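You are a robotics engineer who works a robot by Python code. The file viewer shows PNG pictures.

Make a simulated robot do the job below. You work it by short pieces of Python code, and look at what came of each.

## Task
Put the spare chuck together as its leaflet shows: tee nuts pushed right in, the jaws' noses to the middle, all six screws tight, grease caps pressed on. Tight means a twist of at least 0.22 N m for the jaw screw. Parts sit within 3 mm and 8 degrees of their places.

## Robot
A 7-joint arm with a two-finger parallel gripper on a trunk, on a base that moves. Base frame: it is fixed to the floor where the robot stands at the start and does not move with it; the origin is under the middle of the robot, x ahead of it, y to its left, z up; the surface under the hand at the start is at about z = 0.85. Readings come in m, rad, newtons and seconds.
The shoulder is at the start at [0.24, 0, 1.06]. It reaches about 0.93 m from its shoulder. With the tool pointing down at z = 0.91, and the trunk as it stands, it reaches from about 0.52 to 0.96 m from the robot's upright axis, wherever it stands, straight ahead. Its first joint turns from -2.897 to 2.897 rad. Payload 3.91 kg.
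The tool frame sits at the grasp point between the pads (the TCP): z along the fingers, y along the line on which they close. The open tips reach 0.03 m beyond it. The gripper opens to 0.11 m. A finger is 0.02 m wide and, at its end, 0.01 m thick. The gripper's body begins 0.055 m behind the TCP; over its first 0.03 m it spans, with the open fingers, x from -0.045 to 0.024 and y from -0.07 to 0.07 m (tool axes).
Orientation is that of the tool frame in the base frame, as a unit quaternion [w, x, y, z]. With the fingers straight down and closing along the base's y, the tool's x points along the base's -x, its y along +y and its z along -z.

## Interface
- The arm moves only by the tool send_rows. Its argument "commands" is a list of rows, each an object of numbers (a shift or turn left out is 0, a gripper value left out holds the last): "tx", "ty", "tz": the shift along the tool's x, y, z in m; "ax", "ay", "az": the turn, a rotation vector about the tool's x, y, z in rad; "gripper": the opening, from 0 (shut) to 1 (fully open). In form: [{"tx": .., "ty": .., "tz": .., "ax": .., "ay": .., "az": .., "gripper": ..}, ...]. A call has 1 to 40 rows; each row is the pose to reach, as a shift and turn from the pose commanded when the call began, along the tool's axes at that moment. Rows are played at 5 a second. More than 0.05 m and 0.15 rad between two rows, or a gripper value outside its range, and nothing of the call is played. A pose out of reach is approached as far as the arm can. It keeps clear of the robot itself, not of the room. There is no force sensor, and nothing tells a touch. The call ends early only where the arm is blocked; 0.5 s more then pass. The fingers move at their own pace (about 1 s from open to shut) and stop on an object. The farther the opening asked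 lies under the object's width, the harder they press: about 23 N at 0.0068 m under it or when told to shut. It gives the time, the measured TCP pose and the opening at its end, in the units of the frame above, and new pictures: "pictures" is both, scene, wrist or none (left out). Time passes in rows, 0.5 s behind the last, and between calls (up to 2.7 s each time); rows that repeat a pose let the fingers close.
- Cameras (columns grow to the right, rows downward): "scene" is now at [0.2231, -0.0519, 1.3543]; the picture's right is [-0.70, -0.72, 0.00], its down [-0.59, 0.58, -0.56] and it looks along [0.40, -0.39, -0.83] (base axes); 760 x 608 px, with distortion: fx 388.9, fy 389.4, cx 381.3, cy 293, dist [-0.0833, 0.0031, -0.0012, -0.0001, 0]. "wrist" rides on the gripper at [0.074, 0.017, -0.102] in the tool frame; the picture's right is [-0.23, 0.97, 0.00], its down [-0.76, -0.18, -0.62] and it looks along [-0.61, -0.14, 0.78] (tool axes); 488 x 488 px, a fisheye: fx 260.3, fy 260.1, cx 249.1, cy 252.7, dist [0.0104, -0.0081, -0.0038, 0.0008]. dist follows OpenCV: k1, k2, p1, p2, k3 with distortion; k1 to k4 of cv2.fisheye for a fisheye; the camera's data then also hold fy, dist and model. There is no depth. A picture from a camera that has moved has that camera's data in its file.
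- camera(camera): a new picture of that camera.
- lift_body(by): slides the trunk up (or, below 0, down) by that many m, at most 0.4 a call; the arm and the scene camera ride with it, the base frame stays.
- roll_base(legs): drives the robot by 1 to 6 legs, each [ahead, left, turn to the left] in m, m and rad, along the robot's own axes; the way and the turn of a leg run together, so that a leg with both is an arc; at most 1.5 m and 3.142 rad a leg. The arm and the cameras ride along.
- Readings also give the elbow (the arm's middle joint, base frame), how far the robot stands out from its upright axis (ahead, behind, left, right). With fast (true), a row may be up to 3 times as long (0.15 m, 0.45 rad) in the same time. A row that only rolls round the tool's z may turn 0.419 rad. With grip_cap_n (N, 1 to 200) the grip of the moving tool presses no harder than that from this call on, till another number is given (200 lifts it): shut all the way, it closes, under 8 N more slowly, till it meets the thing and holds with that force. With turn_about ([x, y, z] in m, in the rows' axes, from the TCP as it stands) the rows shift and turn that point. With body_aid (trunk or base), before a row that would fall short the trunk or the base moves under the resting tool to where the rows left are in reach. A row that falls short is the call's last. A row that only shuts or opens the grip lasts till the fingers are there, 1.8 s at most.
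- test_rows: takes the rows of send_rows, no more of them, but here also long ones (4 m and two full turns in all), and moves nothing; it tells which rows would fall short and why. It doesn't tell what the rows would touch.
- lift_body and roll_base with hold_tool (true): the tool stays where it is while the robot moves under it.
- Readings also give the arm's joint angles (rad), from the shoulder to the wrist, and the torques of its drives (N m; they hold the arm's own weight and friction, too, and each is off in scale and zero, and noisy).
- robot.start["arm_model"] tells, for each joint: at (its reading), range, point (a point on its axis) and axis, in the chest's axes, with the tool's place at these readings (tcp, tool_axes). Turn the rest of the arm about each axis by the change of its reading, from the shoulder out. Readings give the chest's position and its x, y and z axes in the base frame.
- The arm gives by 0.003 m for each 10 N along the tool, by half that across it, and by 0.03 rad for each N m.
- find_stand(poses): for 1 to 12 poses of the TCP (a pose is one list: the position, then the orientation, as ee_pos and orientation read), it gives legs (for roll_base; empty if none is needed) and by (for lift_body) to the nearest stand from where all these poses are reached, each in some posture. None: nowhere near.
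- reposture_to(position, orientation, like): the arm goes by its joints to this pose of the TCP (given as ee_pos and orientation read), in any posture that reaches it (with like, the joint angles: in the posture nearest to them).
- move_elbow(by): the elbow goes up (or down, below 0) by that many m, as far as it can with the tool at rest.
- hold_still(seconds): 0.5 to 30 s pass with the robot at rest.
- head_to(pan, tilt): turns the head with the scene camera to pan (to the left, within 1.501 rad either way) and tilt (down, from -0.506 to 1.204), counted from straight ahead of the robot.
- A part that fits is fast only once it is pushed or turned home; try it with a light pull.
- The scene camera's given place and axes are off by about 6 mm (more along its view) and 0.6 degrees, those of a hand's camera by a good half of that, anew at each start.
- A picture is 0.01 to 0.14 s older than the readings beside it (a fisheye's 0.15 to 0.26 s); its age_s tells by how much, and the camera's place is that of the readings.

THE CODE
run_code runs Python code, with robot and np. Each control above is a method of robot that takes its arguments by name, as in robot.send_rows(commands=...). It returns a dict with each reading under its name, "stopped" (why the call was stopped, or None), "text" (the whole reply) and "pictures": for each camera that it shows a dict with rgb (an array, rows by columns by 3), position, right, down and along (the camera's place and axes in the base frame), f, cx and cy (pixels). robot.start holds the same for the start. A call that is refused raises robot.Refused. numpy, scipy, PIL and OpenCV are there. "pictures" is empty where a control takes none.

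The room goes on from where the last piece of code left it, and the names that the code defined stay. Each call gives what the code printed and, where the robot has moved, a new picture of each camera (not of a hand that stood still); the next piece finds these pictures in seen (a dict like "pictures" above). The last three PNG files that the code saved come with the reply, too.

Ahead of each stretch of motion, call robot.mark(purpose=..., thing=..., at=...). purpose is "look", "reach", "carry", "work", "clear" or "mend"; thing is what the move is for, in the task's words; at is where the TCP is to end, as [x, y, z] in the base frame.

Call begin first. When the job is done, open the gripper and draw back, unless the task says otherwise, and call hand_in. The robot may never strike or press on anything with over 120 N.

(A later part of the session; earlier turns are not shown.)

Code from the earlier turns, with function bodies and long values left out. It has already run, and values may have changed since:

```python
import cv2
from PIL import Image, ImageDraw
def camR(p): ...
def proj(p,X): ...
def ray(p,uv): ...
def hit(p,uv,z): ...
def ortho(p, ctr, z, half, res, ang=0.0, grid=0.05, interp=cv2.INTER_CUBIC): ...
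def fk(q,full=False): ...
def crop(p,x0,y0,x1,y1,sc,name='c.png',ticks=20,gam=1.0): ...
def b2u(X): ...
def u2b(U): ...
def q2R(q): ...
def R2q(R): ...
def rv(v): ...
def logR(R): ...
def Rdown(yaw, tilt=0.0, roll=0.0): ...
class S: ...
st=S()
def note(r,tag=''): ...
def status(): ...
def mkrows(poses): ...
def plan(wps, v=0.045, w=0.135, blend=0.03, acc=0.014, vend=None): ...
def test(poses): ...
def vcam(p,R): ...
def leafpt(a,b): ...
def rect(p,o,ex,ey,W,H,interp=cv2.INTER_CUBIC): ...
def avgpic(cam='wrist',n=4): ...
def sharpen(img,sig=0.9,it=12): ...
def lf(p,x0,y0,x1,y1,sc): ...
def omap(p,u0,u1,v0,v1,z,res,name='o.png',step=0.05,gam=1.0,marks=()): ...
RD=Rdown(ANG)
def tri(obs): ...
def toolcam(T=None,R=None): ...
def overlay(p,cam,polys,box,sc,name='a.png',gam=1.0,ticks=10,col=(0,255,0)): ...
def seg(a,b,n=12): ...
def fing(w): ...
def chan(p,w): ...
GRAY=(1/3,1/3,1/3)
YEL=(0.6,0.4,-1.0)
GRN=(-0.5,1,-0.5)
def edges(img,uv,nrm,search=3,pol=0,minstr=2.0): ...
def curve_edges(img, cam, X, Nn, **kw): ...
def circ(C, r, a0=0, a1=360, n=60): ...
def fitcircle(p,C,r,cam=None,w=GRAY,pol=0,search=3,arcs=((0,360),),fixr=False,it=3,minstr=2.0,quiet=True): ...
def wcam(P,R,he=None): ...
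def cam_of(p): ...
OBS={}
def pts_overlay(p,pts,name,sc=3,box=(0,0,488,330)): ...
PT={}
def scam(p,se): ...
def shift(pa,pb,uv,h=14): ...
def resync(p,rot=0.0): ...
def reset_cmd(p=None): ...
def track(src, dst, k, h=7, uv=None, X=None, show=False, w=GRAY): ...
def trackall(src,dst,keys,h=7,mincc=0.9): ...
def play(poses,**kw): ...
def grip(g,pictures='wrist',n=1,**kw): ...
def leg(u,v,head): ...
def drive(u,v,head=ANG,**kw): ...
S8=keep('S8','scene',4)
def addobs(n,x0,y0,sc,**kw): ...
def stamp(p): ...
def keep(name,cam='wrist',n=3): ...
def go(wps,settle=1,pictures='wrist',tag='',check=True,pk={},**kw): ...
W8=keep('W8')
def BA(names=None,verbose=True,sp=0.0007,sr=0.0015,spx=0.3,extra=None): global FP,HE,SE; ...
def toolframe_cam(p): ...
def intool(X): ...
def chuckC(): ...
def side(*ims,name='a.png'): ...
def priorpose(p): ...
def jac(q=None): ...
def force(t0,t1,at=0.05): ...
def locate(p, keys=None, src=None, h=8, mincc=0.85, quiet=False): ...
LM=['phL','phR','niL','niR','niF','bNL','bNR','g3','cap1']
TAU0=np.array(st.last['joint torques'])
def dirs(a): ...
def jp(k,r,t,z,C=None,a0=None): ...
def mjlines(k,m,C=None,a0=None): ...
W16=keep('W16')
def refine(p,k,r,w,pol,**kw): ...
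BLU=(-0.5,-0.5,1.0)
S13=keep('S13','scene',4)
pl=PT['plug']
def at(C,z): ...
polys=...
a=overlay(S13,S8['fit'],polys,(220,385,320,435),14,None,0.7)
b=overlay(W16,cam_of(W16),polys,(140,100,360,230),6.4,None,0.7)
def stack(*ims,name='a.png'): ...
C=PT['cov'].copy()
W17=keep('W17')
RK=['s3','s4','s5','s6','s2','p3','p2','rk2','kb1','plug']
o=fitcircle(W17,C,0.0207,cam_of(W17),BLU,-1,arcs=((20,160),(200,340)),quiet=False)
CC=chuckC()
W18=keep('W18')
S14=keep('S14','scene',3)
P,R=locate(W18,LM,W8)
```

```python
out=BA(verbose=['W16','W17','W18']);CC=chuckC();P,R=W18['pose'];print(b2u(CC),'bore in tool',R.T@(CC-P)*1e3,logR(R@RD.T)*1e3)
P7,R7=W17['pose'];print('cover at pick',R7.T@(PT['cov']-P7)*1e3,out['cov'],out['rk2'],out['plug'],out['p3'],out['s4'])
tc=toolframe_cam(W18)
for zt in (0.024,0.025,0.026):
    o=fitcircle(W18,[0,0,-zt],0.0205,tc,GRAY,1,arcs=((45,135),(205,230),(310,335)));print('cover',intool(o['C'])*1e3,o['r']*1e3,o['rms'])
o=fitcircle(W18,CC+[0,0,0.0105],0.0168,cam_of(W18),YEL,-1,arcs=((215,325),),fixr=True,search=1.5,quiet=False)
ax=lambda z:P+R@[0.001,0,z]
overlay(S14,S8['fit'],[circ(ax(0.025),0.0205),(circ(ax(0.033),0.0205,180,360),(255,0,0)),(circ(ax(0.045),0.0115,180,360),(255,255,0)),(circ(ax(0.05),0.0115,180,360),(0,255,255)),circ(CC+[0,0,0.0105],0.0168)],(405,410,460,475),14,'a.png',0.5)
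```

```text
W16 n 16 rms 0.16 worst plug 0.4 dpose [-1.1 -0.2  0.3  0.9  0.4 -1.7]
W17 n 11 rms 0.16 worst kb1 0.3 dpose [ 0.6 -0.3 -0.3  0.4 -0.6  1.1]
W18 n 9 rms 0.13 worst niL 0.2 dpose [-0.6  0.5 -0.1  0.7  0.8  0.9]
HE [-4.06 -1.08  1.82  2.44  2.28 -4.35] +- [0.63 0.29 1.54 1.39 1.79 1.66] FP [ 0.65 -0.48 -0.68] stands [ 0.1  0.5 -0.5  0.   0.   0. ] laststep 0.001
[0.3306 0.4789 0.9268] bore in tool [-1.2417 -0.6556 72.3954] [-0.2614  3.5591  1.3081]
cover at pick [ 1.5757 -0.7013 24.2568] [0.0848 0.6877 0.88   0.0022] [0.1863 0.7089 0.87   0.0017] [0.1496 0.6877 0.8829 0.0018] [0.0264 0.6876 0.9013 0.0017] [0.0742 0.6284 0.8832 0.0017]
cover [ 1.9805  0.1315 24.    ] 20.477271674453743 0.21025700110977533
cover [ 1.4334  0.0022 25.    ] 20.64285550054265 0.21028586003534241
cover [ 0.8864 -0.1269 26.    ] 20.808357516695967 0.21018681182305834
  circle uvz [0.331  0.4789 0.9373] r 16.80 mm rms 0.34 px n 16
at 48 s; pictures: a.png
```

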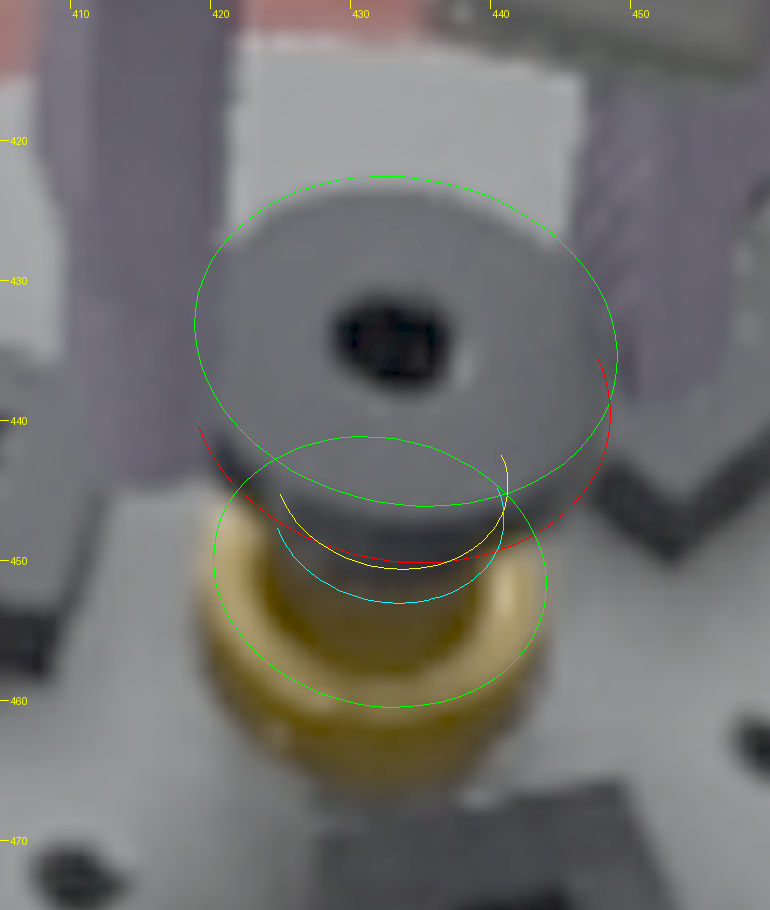

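```python
def place_xy(target,off,R): 
    # TCP x,y that puts the tool point off (tool frame) over target
    return np.r_[(np.asarray(target)-R@np.asarray(off))[:2],0]
print(resync(W18,0.7))
off=np.array([0.0017,0.00005,0.045]);xy=place_xy(CC,off,RD)
r=go([(xy+[0,0,0.992],RD,None,0.008),(xy+[0,0,0.9865],RD,None,0.005)],settle=3,acc=0.005);status()
W19=keep('W19');P,R=locate(W19,LM,W18);print('miss (part-target) uv mm',b2u(P+R@off-CC)*1e3)
```

```text
[-0.0002  0.0014  0.0012]
t 49.1 stopped None | uvz [0.3304 0.4821 0.9886] err mm [ 1.2 -0.8  2.1] rot mrad [-1.2  2.6 -0.2] w 0.041 
 q [-0.681  1.871  1.375  2.089  1.213  1.581  1.705] base [-0.2055, -0.0416, -0.723] chest z 1.0632 elbow [-0.0183  0.3976  1.1748]
locate W19 n 9 rms 0.16 max 0.29 uvz [0.3302 0.481  0.987 ] d [-0.4 -0.  -0.4  0.8  1.9  0.4]
miss (part-target) uv mm [-0.312   0.2261 15.2795]
at 49 s; pictures: scene, wrist
```

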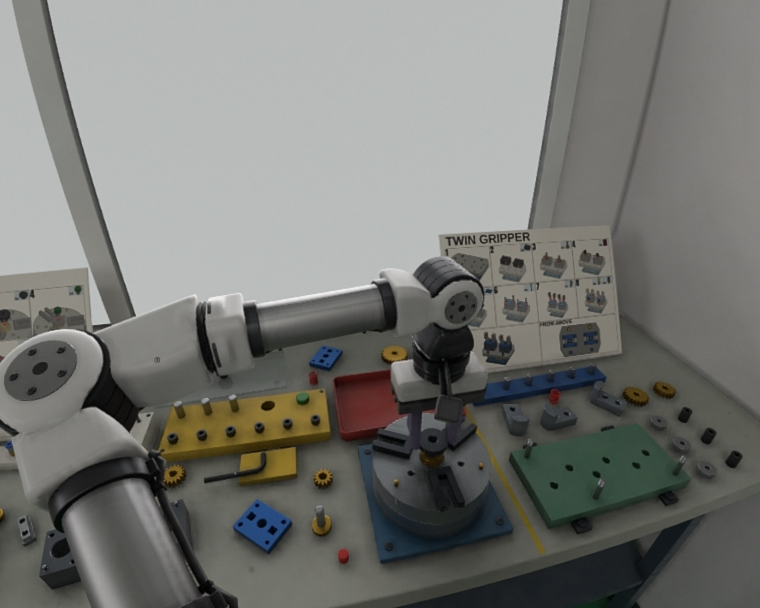

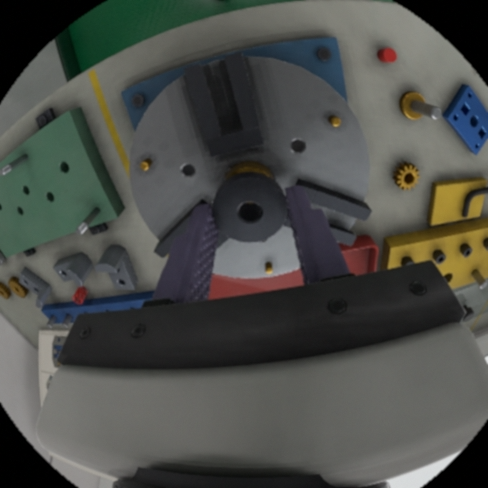

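```python
def feed(dxy,z1,step=0.002,hold=1,pictures=None,R=None):
    p0=st.p.copy();n=max(1,int(np.ceil(abs(z1-p0[2])/step)));d=np.zeros(3) if dxy is None else u2b(np.r_[dxy[:2],0.0])
    pp=[(at(p0+d*min(1,(i+1)/min(n,2)),p0[2]+(z1-p0[2])*(i+1)/n),st.R if R is None else R,None) for i in range(n)];pp+=[pp[-1]]*hold
    r=play(pp,pictures=pictures);F=force(TAU0,r['joint torques']);print('feed z cmd %.4f read %.4f (err %.1f) F'%(z1,st.mp[2],(st.mp[2]-z1)*1e3),F,'w',st.w);return F
resync(W19);TAU0=np.array(st.last['joint torques'])
F=feed([0.0003,-0.0002],0.979)
if F[2]<4: F=feed(None,0.9718,step=0.003,hold=3,pictures='wrist')
W20=keep('W20');W20['contact']=True;P,R=locate(W20,LM,W19);print('miss',b2u(P+R@off-CC)*1e3)
```

```text
feed z cmd 0.9790 read 0.9801 (err 1.1) F [-0.3 -0.2  0.6] w 0.041
feed z cmd 0.9718 read 0.9727 (err 0.9) F [ 0.2  0.4 -1.8] w 0.041
locate W20 n 9 rms 0.28 max 0.63 uvz [0.3305 0.4804 0.9717] d [-0.2  0.1 -0.6 -0.4  0.3  1.6]
miss [ 0.0456 -0.265  -0.0787]
at 52 s; pictures: scene, wrist
```

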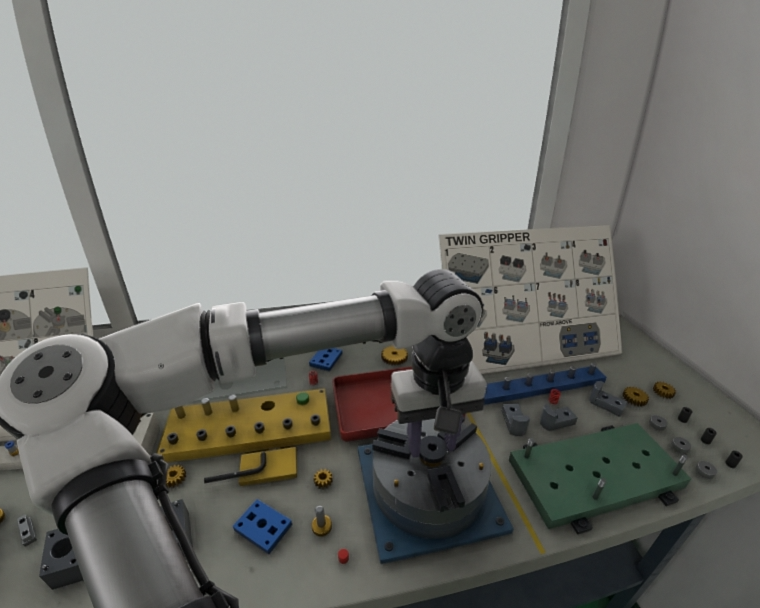

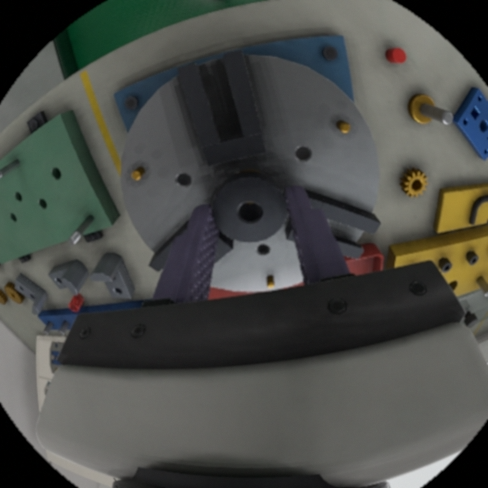

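```python
robot.mark(purpose="clear",thing="cover",at=[float(st.p[0]),float(st.p[1]),1.0])
r=grip(0.46,pictures=None,n=1);print(st.w,r['time'])
r=go([(st.p+[0,0,0.012],RD,None)],settle=2)
W21=keep('W21');P,R=locate(W21,LM,W19)
for h in (0.017,0.018,0.019): o=fitcircle(W21,CC+[0,0,h],0.0205,cam_of(W21),GRAY,1,arcs=((65,115),(185,230),(310,355)),quiet=False)
o=fitcircle(W21,CC+[0,0,0.018],0.006,cam_of(W21),GRAY,1,quiet=False)
pl=PT['plug'].copy()
robot.mark(purpose="reach",thing="green plug",at=[float(pl[0]),float(pl[1]),0.9045])
r=go([(st.p+[0,0,0.03],RD,0.4),(at(pl,0.99),RD,0.33),(at(pl,0.925),RD,0.33,0.03)],settle=3,blend=0.05);status()
W22=keep('W22');RK=['s3','s4','s5','s6','p3','p2','rk2','kb1','plug','rc1'];P,R=locate(W22,RK,W16,h=10)
o=fitcircle(W22,pl,0.011,cam_of(W22),GRN,-1,arcs=((-20,200),),quiet=False);print('plug in tool',R.T@(o['C']-P)*1e3)
side(crop(W21,190,135,320,265,5,None,10,0.6),crop(W22,190,135,320,265,5,None,10,0.6))
```

```text
0.05 52.7
locate W21 n 9 rms 0.12 max 0.18 uvz [0.3307 0.4802 0.9824] d [-0.2  0.1 -1.2  0.6  0.7  0.8]
  circle uvz [0.3307 0.4801 0.9438] r 20.79 mm rms 0.29 px n 17
  circle uvz [0.3306 0.4796 0.9448] r 20.64 mm rms 0.29 px n 17
  circle uvz [0.3305 0.4791 0.9458] r 20.49 mm rms 0.29 px n 17
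  circle uvz [0.3303 0.4804 0.9448] r 6.47 mm rms 0.31 px n 58
t 56.5 stopped None | uvz [0.1503 0.689  0.9238] err mm [ 0.5 -1.4 -1.2] rot mrad [-0.4  4.5 -0.2] w 0.0359 
 q [-0.771  1.703  1.539  1.478  1.438  1.613  2.435] base [-0.2055, -0.0416, -0.723] chest z 1.063 elbow [-0.0542  0.3944  1.1109]
  no track W22 p2 None
  no track W22 rk2 ((216.78933715820312, 225.6593017578125), 0.4103337305705261)
  no track W22 plug ((250.124267578125, 190.10536193847656), 0.6053977794305372)
locate W22 n 7 rms 0.37 max 0.57 uvz [0.1502 0.6883 0.9255] d [-0.3 -0.   1.1 -1.9 -1.6 -0.1]
  circle uvz [0.1498 0.688  0.8829] r 11.36 mm rms 0.27 px n 35
plug in tool [ 0.2589  0.4966 42.6232]
at 57 s; pictures: scene, wrist, a.png
```

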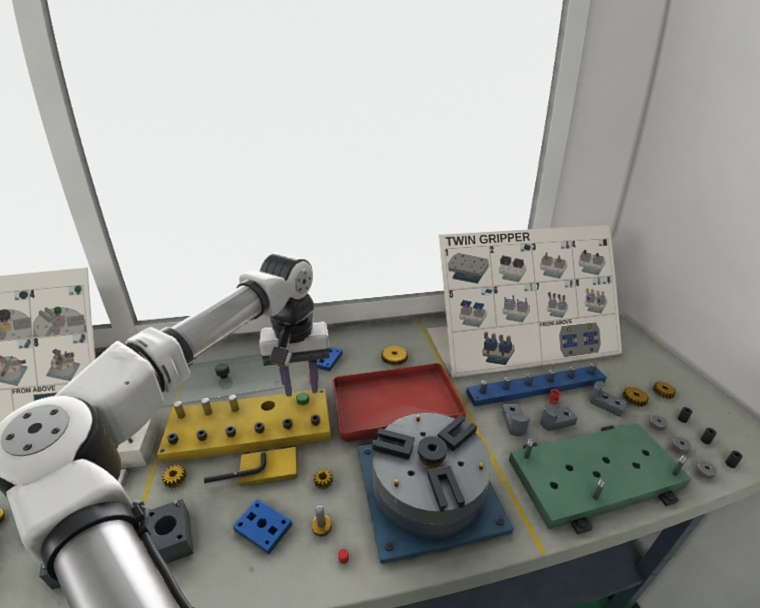

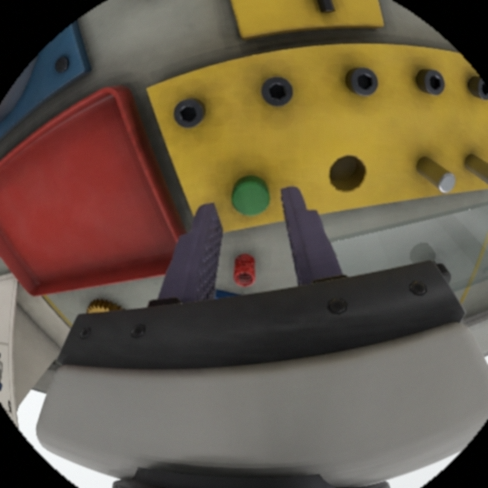

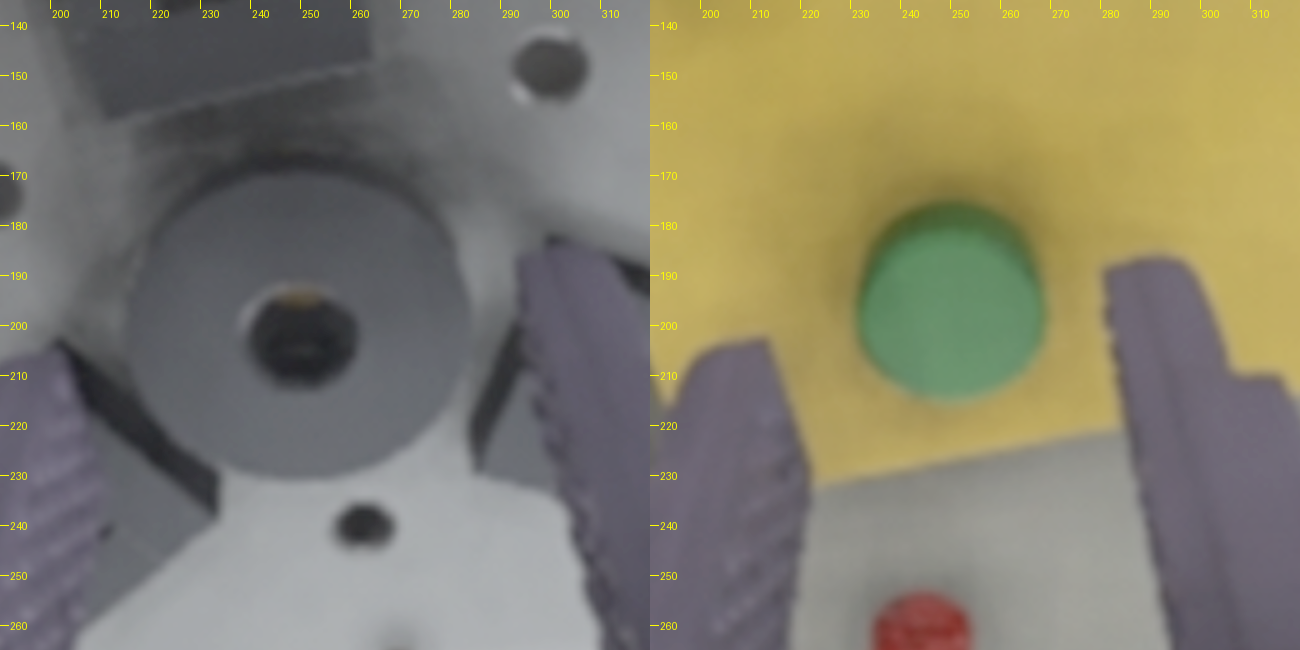

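```python
OBS[('W22','plug')]=tuple(o['uv']);resync(W22,0.7);pl=o['C'].copy()
r=go([(at(pl,0.9045),RD,0.33,0.012)],settle=0,acc=0.008,pictures=None)
r=grip(0.0);print('width',st.w)
W23=keep('W23');P,R=locate(W23,['s3','s4','s5','s6','p3','kb1','rc1'],W22,h=11);print('plug in tool',R.T@(pl-P)*1e3)
resync(W23,0.5)
robot.mark(purpose="carry",thing="green plug",at=[float(CC[0]),float(CC[1]),0.98])
r=go([(st.p+[0,0,0.025],RD,None,0.012),(at(st.p,1.02),RD,None),(at(CC,1.04),RD,None),(at(CC,1.005),RD,None,0.02)],settle=3,blend=0.06);status()
W24=keep('W24');S15=keep('S15','scene',3)
P,R=locate(W24,LM,W18);print('bore in tool',R.T@(CC-P)*1e3)
ax=lambda z:P+R@[0.0,0,z]
side(crop(W24,200,145,300,245,7,None,10,0.6),overlay(S15,S8['fit'],[circ(ax(0.0215),0.011),(circ(ax(0.033),0.011,180,360),(255,0,0)),(circ(ax(0.045),0.005,180,360),(255,255,0)),(circ(ax(0.05),0.005,180,360),(0,255,255))],(410,410,460,460),14,None,0.5))
```

```text
width 0.023
locate W23 n 7 rms 0.49 max 0.82 uvz [0.1506 0.6872 0.9046] d [-0.5 -0.1 -0.1 -2.2 -1.9 -0.5]
plug in tool [-0.7969  0.9158 21.7097]
t 61.7 stopped None | uvz [0.3289 0.4788 1.0063] err mm [1.1 1.3 1.3] rot mrad [-0.4  4.5 -0.2] w 0.023 
 q [-0.691  1.911  1.346  2.075  1.164  1.592  1.719] base [-0.2055, -0.0416, -0.723] chest z 1.0622 elbow [-0.0207  0.3948  1.1872]
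locate W24 n 9 rms 0.18 max 0.36 uvz [0.3288 0.4788 1.005 ] d [ 0.4  0.7 -1.   2.2  1.9 -0.7]
bore in tool [-0.4881 -1.6968 78.2089]
at 62 s; pictures: scene, wrist, a.png
```

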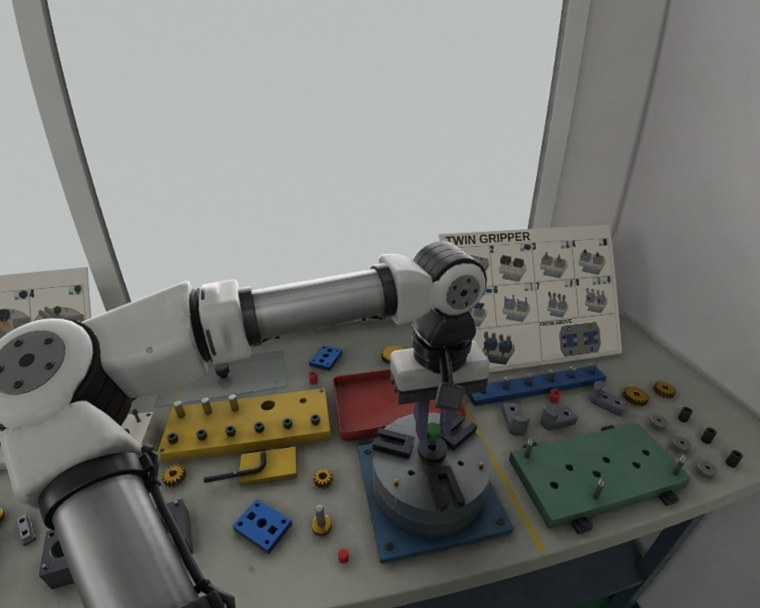

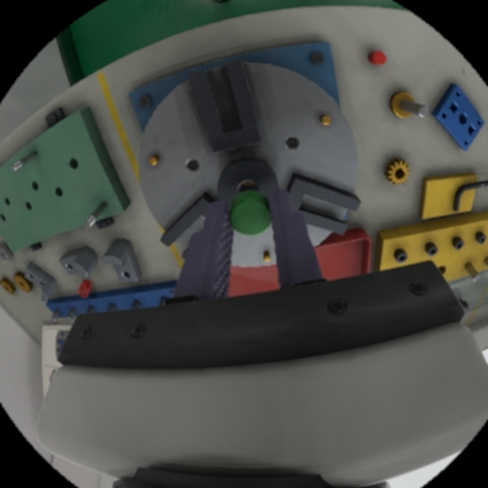

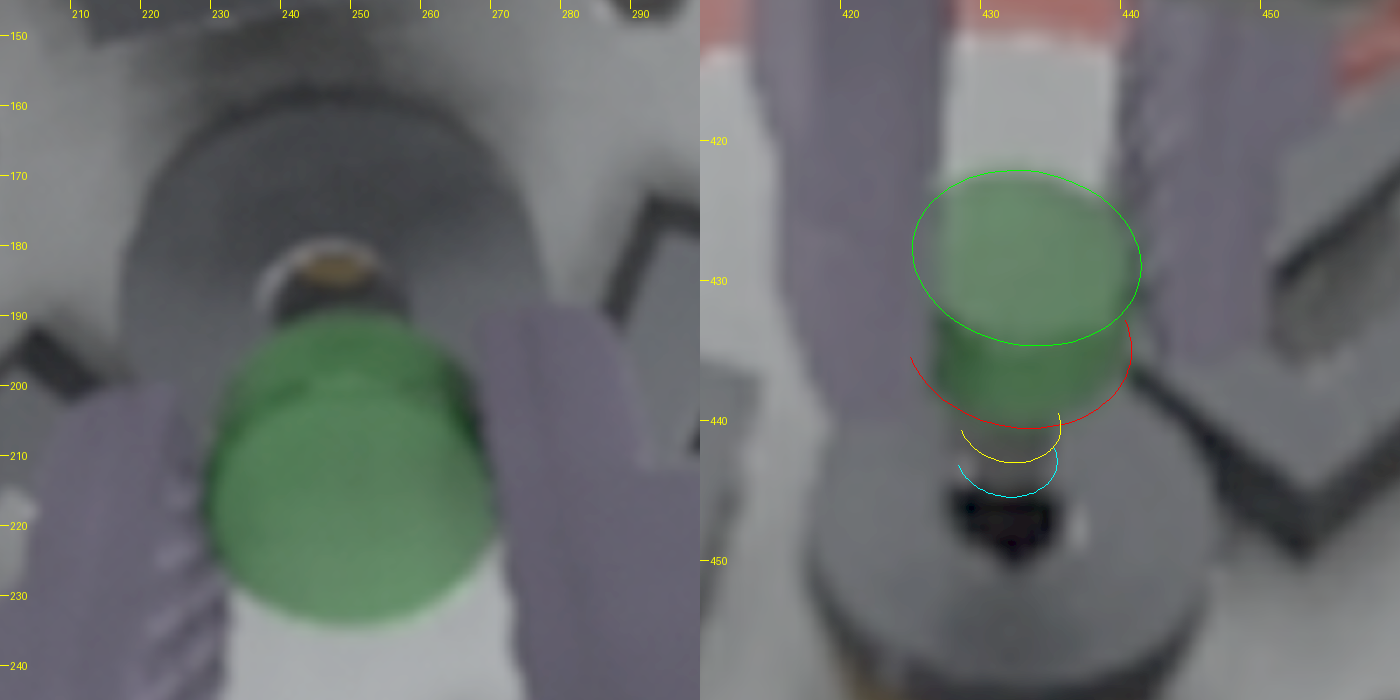

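```python
out=BA(verbose=['W22','W23','W24']);CC=chuckC();P,R=W24['pose'];P3,R3=W23['pose'];print('plug at pick',R3.T@(PT['plug']-P3)*1e3,out['plug'],out['bore'])
tc=toolframe_cam(W24)
for zt in (0.021,0.022,0.023):
    o=fitcircle(W24,[0,0,-zt],0.0113,tc,GRN,-1,arcs=((0,180),));print('plug',intool(o['C'])*1e3,o['r']*1e3,o['rms'])
    o=fitcircle(W24,[0,0,-zt],0.0113,tc,GRAY,1,arcs=((35,145),));print('   gray',intool(o['C'])*1e3,o['r']*1e3,o['rms'])
for p in (W21,W24):
    o=fitcircle(p,CC+[0,0,0.0187],0.0205,cam_of(p),GRAY,1,arcs=((65,115),(185,230),(310,355)) if p is W21 else ((170,215),(325,370)),fixr=True,quiet=False)
print(b2u(CC))
```

```text
W22 n 8 rms 0.16 worst p3 0.3 dpose [-0.  -0.1  0.8  0.2 -0.2  0. ]
W23 n 7 rms 0.23 worst p3 0.4 dpose [-0.3 -0.1 -0.3 -0.3 -0.4 -0.2]
W24 n 9 rms 0.21 worst niF 0.5 dpose [ 0.4  0.8 -0.6  0.9  0.5 -0.5]
HE [-4.11 -1.04  1.82  3.09  2.75 -5.08] +- [0.62 0.28 1.54 1.32 1.66 1.48] FP [ 0.65 -0.48 -0.64] stands [ 0.1  0.7 -0.5  0.   0.   0. ] laststep 0.002
plug at pick [-0.6144  0.947  21.7143] [0.1496 0.688  0.8826 0.0017] [0.3302 0.4786 0.9269 0.0016]
plug [-1.066   0.1615 21.    ] 10.932680494245606 0.25823471069736764
   gray [ 0.6597  0.1538 21.    ] 11.851102656377195 0.12117430525579098
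plug [-1.6511  0.029  22.    ] 11.02356584183678 0.25814772878219355
   gray [ 0.0884  0.0213 22.    ] 11.949209660548947 0.1212003295473058
plug [-2.2365 -0.1035 23.    ] 11.114184772368883 0.25817899146496304
   gray [-0.483  -0.1112 23.    ] 12.047231219541082 0.12125239456295292
  circle uvz [0.3306 0.4794 0.9456] r 20.50 mm rms 0.24 px n 16
  circle uvz [0.3303 0.4781 0.9456] r 20.50 mm rms 0.27 px n 10
[0.3306 0.4791 0.9269]
at 62 s; pictures: none, as the robot has not moved
```

```python
resync(W24,0.7)
off=np.array([-0.0006,0.00005,0.048]);T=u2b([0.3305,0.4789,0.9456]);xy=place_xy(T,off,RD)
r=go([(xy+[0,0,1.002],RD,None,0.005),(xy+[0,0,0.998],RD,None,0.003)],settle=3,acc=0.004);status()
W25=keep('W25');P,R=locate(W25,LM,W24);miss=b2u(P+R@off-T);print('miss',miss*1e3)
resync(W25);TAU0=np.array(st.last['joint torques'])
if np.linalg.norm(miss[:2])<0.0009:
    F=feed(-miss,0.9895)
    if F[2]<4: F=feed(None,0.9775,step=0.003,hold=3,pictures='wrist')
    W26=keep('W26');W26['contact']=True;P,R=locate(W26,LM,W25);print('miss',b2u(P+R@off-T)*1e3)
```

```text
t 63.0 stopped None | uvz [0.3312 0.4786 0.9973] err mm [-0.2 -0.7 -0.7] rot mrad [-0.4  4.5 -0.2] w 0.023 
 q [-0.684  1.902  1.363  2.082  1.178  1.58   1.71 ] base [-0.2055, -0.0416, -0.723] chest z 1.0622 elbow [-0.0191  0.3943  1.189 ]
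  no track W25 niF ((268.9444274902344, 264.469970703125), 0.786293343048086)
locate W25 n 8 rms 0.11 max 0.23 uvz [0.3313 0.4786 0.9974] d [ 0.1 -0.2 -0.5  1.   0.1 -0.7]
miss [0.8505 0.1751 3.8252]
feed z cmd 0.9895 read 0.9894 (err -0.1) F [-0.4 -0.2  2.4] w 0.023
feed z cmd 0.9775 read 0.9798 (err 2.3) F [-0.   0.1  5.9] w 0.023
locate W26 n 8 rms 0.16 max 0.25 uvz [0.3306 0.4788 0.9793] d [ 0.5 -0.3 -0.6  0.2  0.1 -0.6]
miss [ -0.1584   0.5357 -14.2832]
at 66 s; pictures: scene, wrist
```

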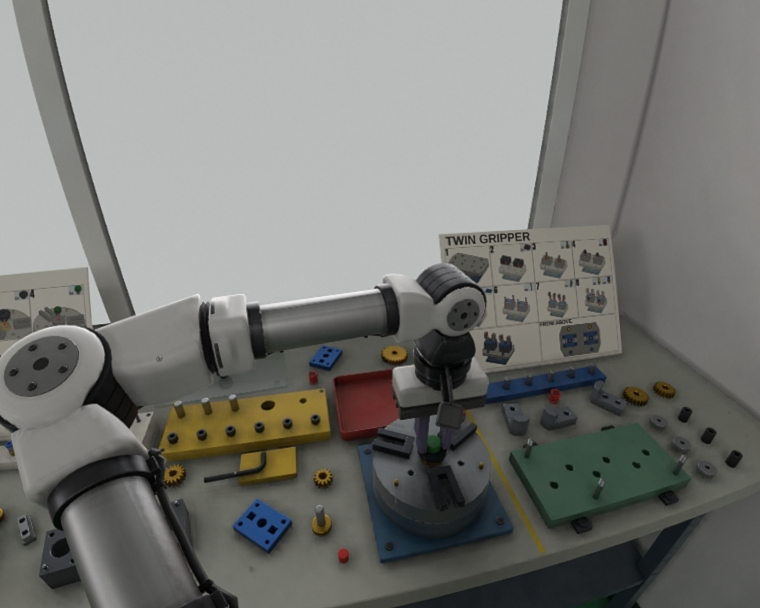

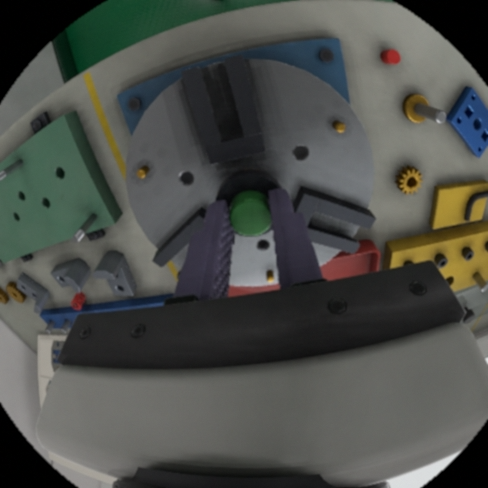

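```python
def L3(X): return [float(x) for x in X]
NP=[26]
def snap(contact=False):
    NP[0]+=1;p=keep('W%d'%NP[0]);p['contact']=contact;return p
RKALL=['s1','s2','s3','s4','s5','s6','p1','p2','p3','rk1','rk2','kb1','rc1','rc2','g2']
def visible(p,keys,margin=14,fm=True):
    c=cam_of(p);o=[]
    for k in keys:
        uv=proj(c,PT[k])
        if not(margin<uv[0]<488-margin and uv[1]>margin) or np.hypot(uv[0]-249,uv[1]-252)>262: continue
        if uv[1]>312-(uv[0]-80)*0.135-margin: continue
        if fm:
            tc=wcam(np.zeros(3),np.eye(3));bad=False
            for s in(-1,1):
                h=cv2.convexHull(proj(tc,np.array([[x,s*(p['w']/2+t),z] for x in(-0.011,0.012) for t,z in((0,0.03),(0.011,0.03),(0.02,0.008),(0,-0.05),(0.024,-0.05))])).astype(np.float32))
                if cv2.pointPolygonTest(h,(float(uv[0]),float(uv[1])),True)>-9: bad=True
            if bad: continue
        o.append(k)
    return o
robot.mark(purpose="clear",thing="green plug",at=L3(at(st.p,1.0)))
r=play([(st.p+[0,0,0.0015],RD,0.3)],pictures=None)
pn=PT['p3'].copy()
robot.mark(purpose="reach",thing="stop pin",at=L3(at(pn,0.92)))
r=go([(st.p+[0,0,0.035],RD,0.3),(at(pn,1.0),RD,0.25),(at(pn,0.942),RD,0.25,0.03)],settle=3,blend=0.05);status()
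p=snap();P,R=locate(p,visible(p,RKALL),W17,h=10)
o=fitcircle(p,pn,0.007,cam_of(p),BLU,-1,quiet=False);print('pin in tool',R.T@(o['C']-P)*1e3);OBS[(p['name'],'p3')]=tuple(o['uv'])
crop(p,200,145,300,245,6,'a.png',10,0.7)
```

```text
t 70.0 stopped None | uvz [0.0276 0.6885 0.9424] err mm [-0.4 -1.5  0.4] rot mrad [ 0.   0.  -6.5] w 0.0278 
 q [-0.939  1.703  1.506  1.393  1.45   1.656  2.686] base [-0.2055, -0.0416, -0.723] chest z 1.0626 elbow [-0.0981  0.3515  1.1116]
locate W27 n 9 rms 0.49 max 1.03 uvz [0.0268 0.6885 0.9407] d [ 0.1  0.  -1.2 -2.2  0.5 -0.8]
  circle uvz [0.0258 0.6877 0.9005] r 7.01 mm rms 0.23 px n 60
pin in tool [ 0.8319  1.0569 40.2231]
at 70 s; pictures: scene, wrist, a.png
```

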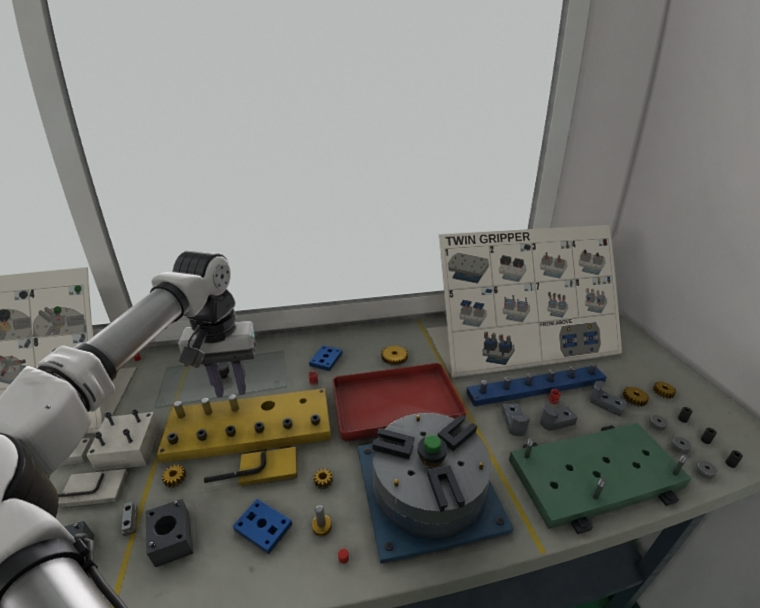

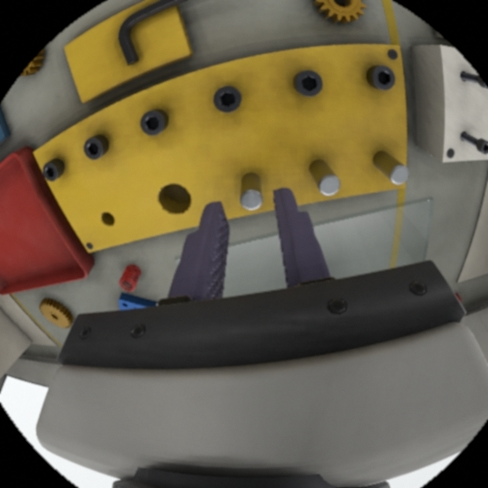

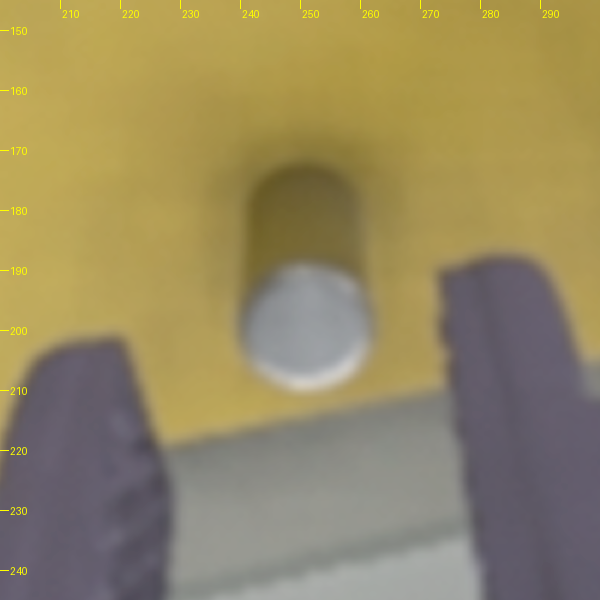

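```python
GONE=set()
def rackobs(p,skip=()):
    for it in range(2):
        for k in visible(p,[k for k in RKALL if k not in GONE and k not in skip]):
            c=cam_of(p)
            if k[0] in 'sp':
                try: o=fitcircle(p,PT[k],0.0081 if k[0]=='s' else 0.007,c,BLU,-1,search=4 if it==0 else 1.5)
                except Exception: continue
                if o['n']>30 and abs(o['r']-(0.0081 if k[0]=='s' else 0.007))<0.0006: OBS[(p['name'],k)]=tuple(o['uv'])
                else: OBS.pop((p['name'],k),None)
            elif k in('rk1','rk2','kb1','rc1','rc2'):
                o=track(W16,p,k,7)
                if o and o[1]>0.93: OBS[(p['name'],k)]=o[0]
                else: OBS.pop((p['name'],k),None)
        P=locate(p,quiet=it==0)
    return P
for q in (W17,W22,W23,p):
    for k in RKALL: OBS.pop((q['name'],k),None)
    rackobs(q)
out=BA(verbose=['W16','W17','W22','W23','W27']);CC=chuckC()
for k in ['p1','p2','p3','s1','s6','rk1','phF','phL','phR']: print(k,out[k])
print(resync(p,0.7));pn=PT['p3'].copy()
r=go([(at(pn,0.9195),RD,0.25,0.012)],settle=0,acc=0.008,pictures=None)
r=grip(0.0);print('width',st.w);GONE.add('p3')
pg=snap();P,R=rackobs(pg);print('pin top in tool',R.T@(pn-P)*1e3);resync(pg,0.5)
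T=PT['phF'].copy()
robot.mark(purpose="carry",thing="stop pin",at=L3(at(T,0.976)))
r=go([(st.p+[0,0,0.025],RD,None,0.012),(at(st.p,1.03),RD,None),(at(T,1.04),RD,None),(at(T,1.0),RD,None,0.02)],settle=3,blend=0.06);status()
p=snap();S16=keep('S16','scene',3);P,R=locate(p,visible(p,LM),W24)
ax=lambda z:P+R@[0.0,0,z]
side(overlay(p,cam_of(p),[circ(T,0.005)],(210,140,290,235),7.3,None,0.6),overlay(S16,S8['fit'],[circ(ax(0.019),0.007),(circ(ax(0.049),0.007,180,360),(255,0,0)),(circ(ax(0.06),0.004,180,360),(255,255,0)),(circ(ax(0.065),0.004,180,360),(0,255,255))],(400,395,450,445),14,None,0.6))
```

```text
locate W17 n 12 rms 0.28 max 0.57 uvz [0.0841 0.6893 0.9041] d [ 0.6 -0.3 -0.5  1.  -0.8  1.4]
locate W22 n 8 rms 0.26 max 0.56 uvz [0.1499 0.6885 0.9252] d [ 0.   0.   0.8 -1.6  1.2 -0.6]
locate W23 n 6 rms 0.29 max 0.39 uvz [0.1503 0.6873 0.9043] d [-0.2  0.1 -0.4 -1.3  1.4 -0.6]
locate W27 n 13 rms 0.40 max 0.77 uvz [0.0271 0.6885 0.9412] d [-0.1 -0.2 -0.8  1.  -1.7 -0.8]
W16 n 16 rms 0.22 worst s3 0.5 dpose [-1.  -0.2  0.4  0.9  0.2 -1.3]
W17 n 12 rms 0.19 worst p2 0.4 dpose [ 0.6 -0.3 -0.3  0.6 -0.7  1.3]
W22 n 8 rms 0.18 worst s3 0.3 dpose [-0.1 -0.1  0.7  0.1  0.2 -0.5]
W23 n 6 rms 0.17 worst s6 0.2 dpose [-0.3 -0.  -0.4 -0.1  0.2 -0.7]
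W27 n 13 rms 0.21 worst s2 0.4 dpose [ 0.1 -0.  -0.5  0.3 -0.6 -0.3]
HE [-4.14 -1.06  1.82  2.82  2.88 -4.76] +- [0.62 0.27 1.54 1.23 1.62 1.36] FP [ 0.65 -0.48 -0.64] stands [ 0.1  0.7 -0.3  0.   0.   0. ] laststep 0.002
p1 [-0.0695  0.6878  0.9005  0.0016]
p2 [-0.0219  0.6878  0.9004  0.0016]
p3 [0.026  0.6881 0.9004 0.0016]
s1 [-0.0697  0.6277  0.8834  0.0016]
s6 [0.1701 0.6289 0.8834 0.0016]
rk1 [-0.086   0.6121  0.8699  0.0016]
phF [0.3304 0.5208 0.927  0.0016]
phL [0.2945 0.4579 0.927  0.0016]
phR [0.3669 0.4584 0.927  0.0016]
[ 0.     -0.0009 -0.0006]
width 0.0126
locate W28 n 11 rms 0.25 max 0.41 uvz [0.0273 0.6884 0.9203] d [-0.5 -0.3 -0.1 -0.6 -1.5 -2.5]
pin top in tool [ 0.3613  1.308  19.8634]
t 75.6 stopped None | uvz [0.3283 0.5217 0.9995] err mm [ 2.   1.  -0.5] rot mrad [0.  0.  4.3] w 0.0126 
 q [-0.653  1.894  1.403  1.955  1.211  1.599  1.806] base [-0.2055, -0.0416, -0.723] chest z 1.0624 elbow [-0.0071  0.4029  1.1833]
  no track W29 niL ((316.9164123535156, 56.21211242675781), 0.7689372037600344)
  no track W29 bNR ((117.14013671875, 59.23212432861328), 0.7405527339782687)
locate W29 n 4 rms 0.25 max 0.39 uvz [0.3281 0.5216 0.9986] d [ 0.6  0.3 -0.6  0.4 -2.   2. ]
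at 76 s; pictures: scene, wrist, a.png
```

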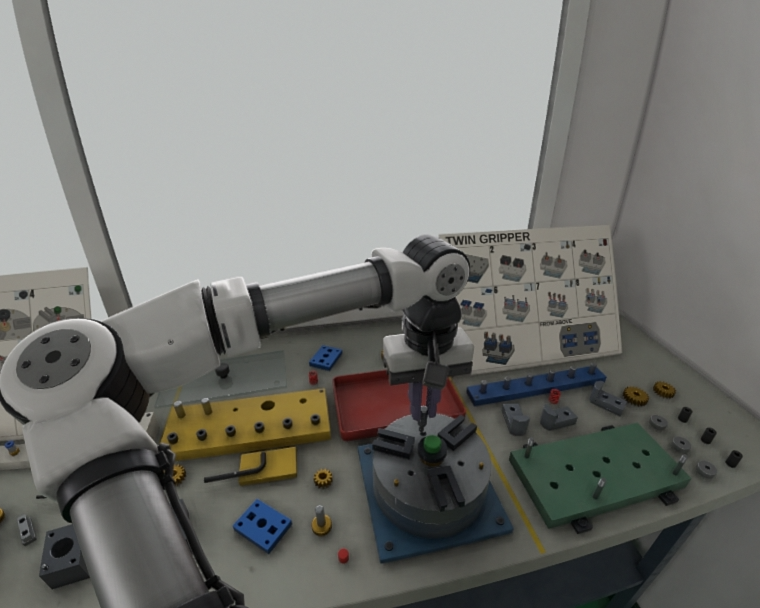

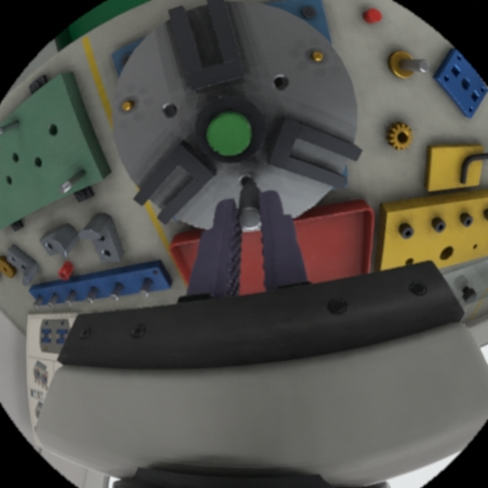

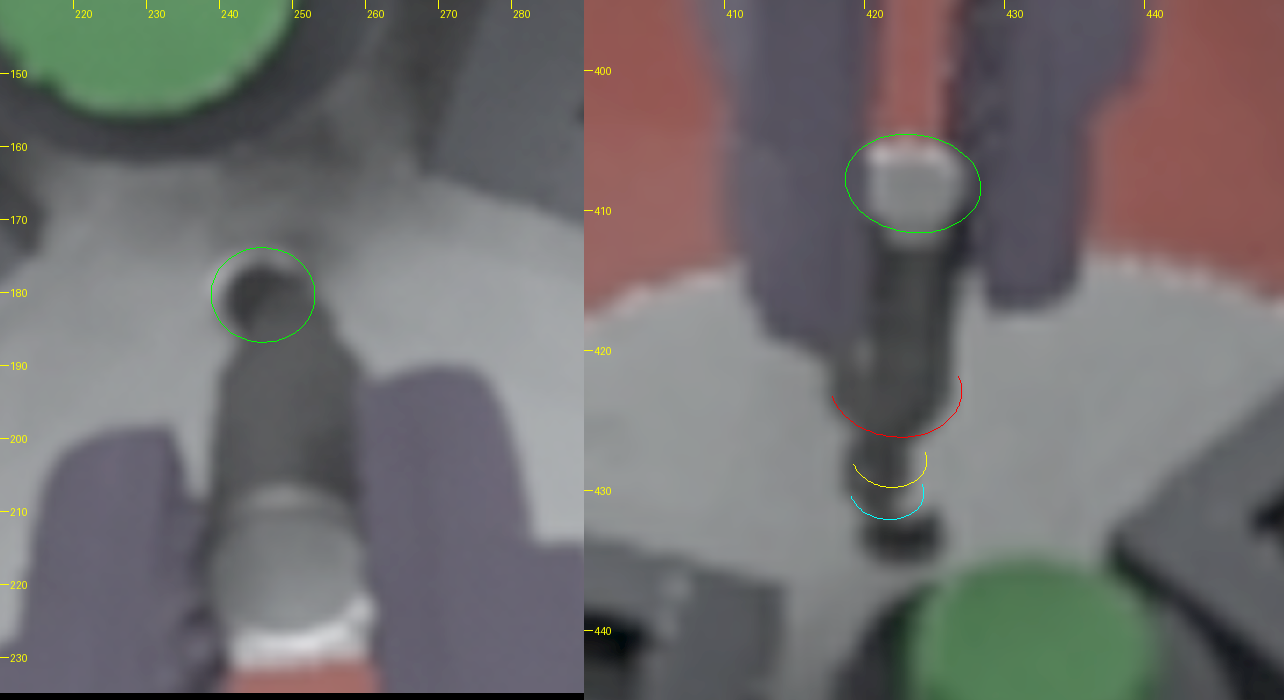

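```python
W29=p;W28=pg
for k in ('phL','phR','niR','niL','g3','bNL','cap1','bNR'): print(k,OBS.get(('W29',k)))
OBS[('W29','phF')]=(246.2,180.6)
out=BA(verbose=['W28','W29']);P,R=W29['pose'];P8,R8=W28['pose'];print('pin top at pick',R8.T@(PT['p3']-P8)*1e3);T=PT['phF'].copy();print('hole in tool',R.T@(T-P)*1e3,b2u(T))
tc=toolframe_cam(p)
def tl(x,y,z): return RD@np.array([x,y,z])*1e-3
def cyl_sil(cam,C0,C1,r):
    # the two silhouette lines of a cylinder
    a=(C1-C0)/np.linalg.norm(C1-C0);d=cam['position']-C0;d=d-(d@a)*a;D=np.linalg.norm(d);e=d/D;f=np.cross(a,e);c=r/D;s=np.sqrt(1-c*c)
    return [(seg(C0+r*(c*e+k*s*f),C1+r*(c*e+k*s*f),14),c*e+k*s*f) for k in(-1,1)]
def pinpoly(x,y,z0,cam=None):
    o=[circ(tl(x,y,z0),0.0065),circ(tl(x,y,z0+30),0.0065,180,360),circ(tl(x,y,z0+45),0.00375,180,360)]
    return o+[s for s,_ in cyl_sil(tc,tl(x,y,z0),tl(x,y,z0+30),0.0065)]+[s for s,_ in cyl_sil(tc,tl(x,y,z0+30),tl(x,y,z0+45),0.00375)]
pp_=dict(p);pp_['rgb']=sharpen(p['f32'],0.9,15)
side(overlay(pp_,tc,pinpoly(0.35,0,19.9),(225,165,275,240),12,None,0.6),crop(pp_,225,165,275,240,12,None,10,0.6))
```

```text
phL (280.3833923339844, 81.60304260253906)
phR (169.40283203125, 109.8033676147461)
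niR (126.28910827636719, 106.21967315673828)
niL None
g3 (401.75970458984375, 136.7748565673828)
bNL None
cap1 None
bNR None
W28 n 11 rms 0.19 worst kb1 0.3 dpose [-0.4 -0.2 -0.1 -0.  -0.5 -1.7]
W29 n 5 rms 0.25 worst niR 0.5 dpose [ 0.6  0.2 -0.5  0.4 -0.7  0.9]
HE [-4.1  -1.09  1.84  2.6   2.62 -4.79] +- [0.62 0.26 1.54 1.16 1.58 1.29] FP [ 0.65 -0.48 -0.64] stands [-0.1  0.7 -0.1  0.   0.   0. ] laststep 0.001
pin top at pick [ 0.3377  1.2714 19.8923]
hole in tool [ 0.8167 -2.3822 71.8454] [0.3304 0.5209 0.9269]
at 76 s; pictures: a.png
```

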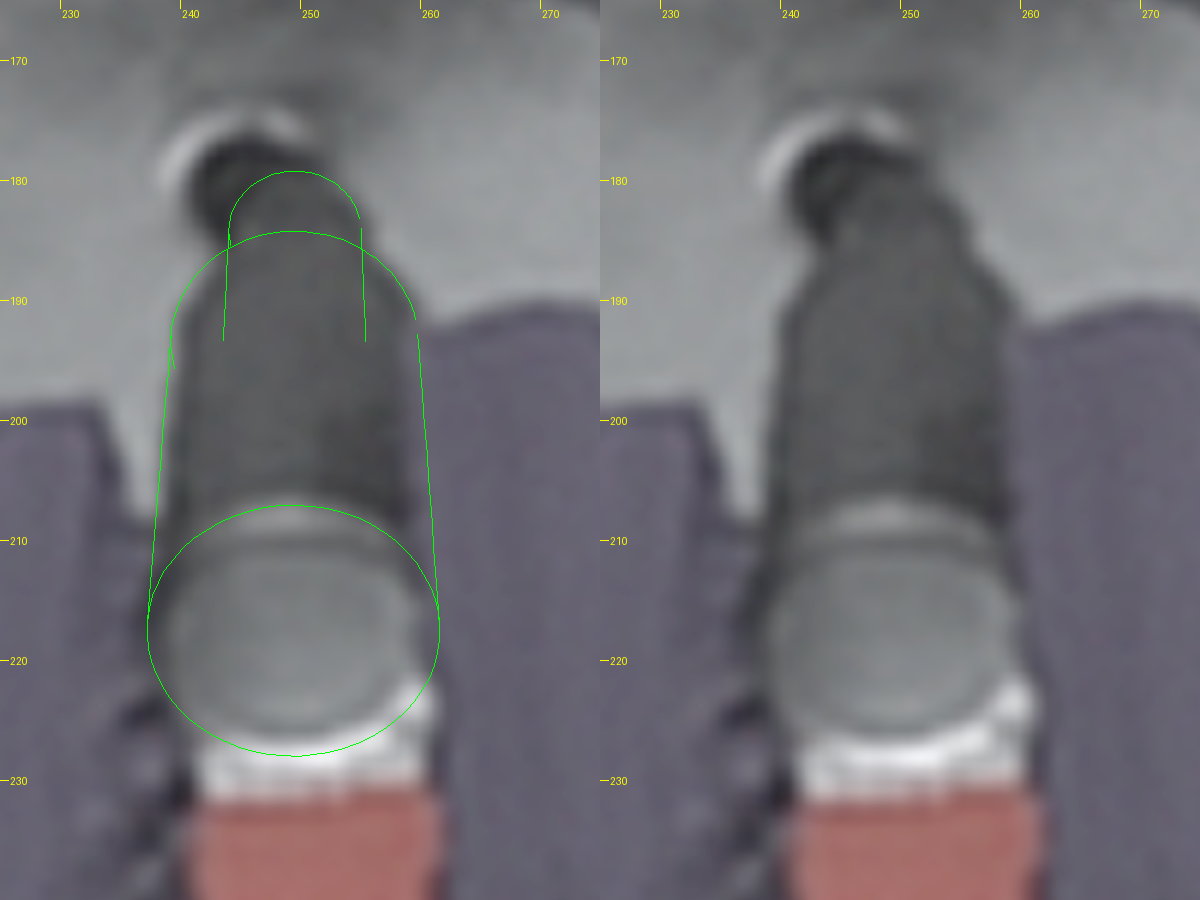

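```python
def lineup(T,off,R,gap,loc,tol=0.0008,tries=2):
    # bring the part's tip to gap above T, measure; returns the miss
    for i in range(tries):
        xy=place_xy(T,off,R);z=T[2]+off[2]+gap
        go([(xy+[0,0,(z+st.p[2])/2],R,None,0.004),(xy+[0,0,z],R,None,0.003)],settle=3,acc=0.004,check=False)
        p=snap();P,Rm=loc(p);miss=b2u(P+Rm@off-T);print('  miss mm',miss*1e3);resync(p)
        if np.linalg.norm(miss[:2])<tol: break
        gap=max(gap-0.001,0.0015)
    return p,miss
def insert(T,off,miss,zseat,probe=0.004,over=0.0015,step=0.003):
    global TAU0
    TAU0=np.array(st.last['joint torques'])
    F=feed(-miss,T[2]+off[2]-probe)
    if F[2]>4.5: print('  held up at the mouth');return False
    F=feed(None,zseat-over,step=step,hold=3,pictures='wrist');return True
resync(W29,0.7)
off=np.array([0.00035,0.00005,0.0645])
p,miss=lineup(T,off,RD,0.003,lambda p:locate(p,['phL','phR','niR','g3'],W29))
if np.linalg.norm(miss[:2])<0.0009 and insert(T,off,miss,T[2]+0.050):
    p=snap(True);P,R=locate(p,['phL','phR','niR','g3'],W29);print('tip',b2u(P+R@off-T)*1e3)
```

```text
locate W30 n 4 rms 0.27 max 0.32 uvz [0.3312 0.5205 0.9952] d [-0.4  0.4  0.1 -0.3 -2.6 -1.1]
  miss mm [ 0.5545 -0.6096  3.7325]
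locate W31 n 4 rms 0.23 max 0.31 uvz [0.3303 0.5206 0.994 ] d [-0.9  0.3  0.3  0.1 -2.3 -0.7]
  miss mm [-0.311  -0.4595  2.6196]
feed z cmd 0.9874 read 0.9875 (err 0.1) F [-0.2 -0.2  1.2] w 0.0126
feed z cmd 0.9754 read 0.9775 (err 2.1) F [0.1 0.2 2.2] w 0.0126
locate W32 n 4 rms 0.26 max 0.31 uvz [0.3312 0.5218 0.9768] d [ 0.  -0.5 -0.6 -1.1 -1.1 -0.7]
tip [  0.6491   0.7484 -14.6283]
at 80 s; pictures: scene, wrist
```

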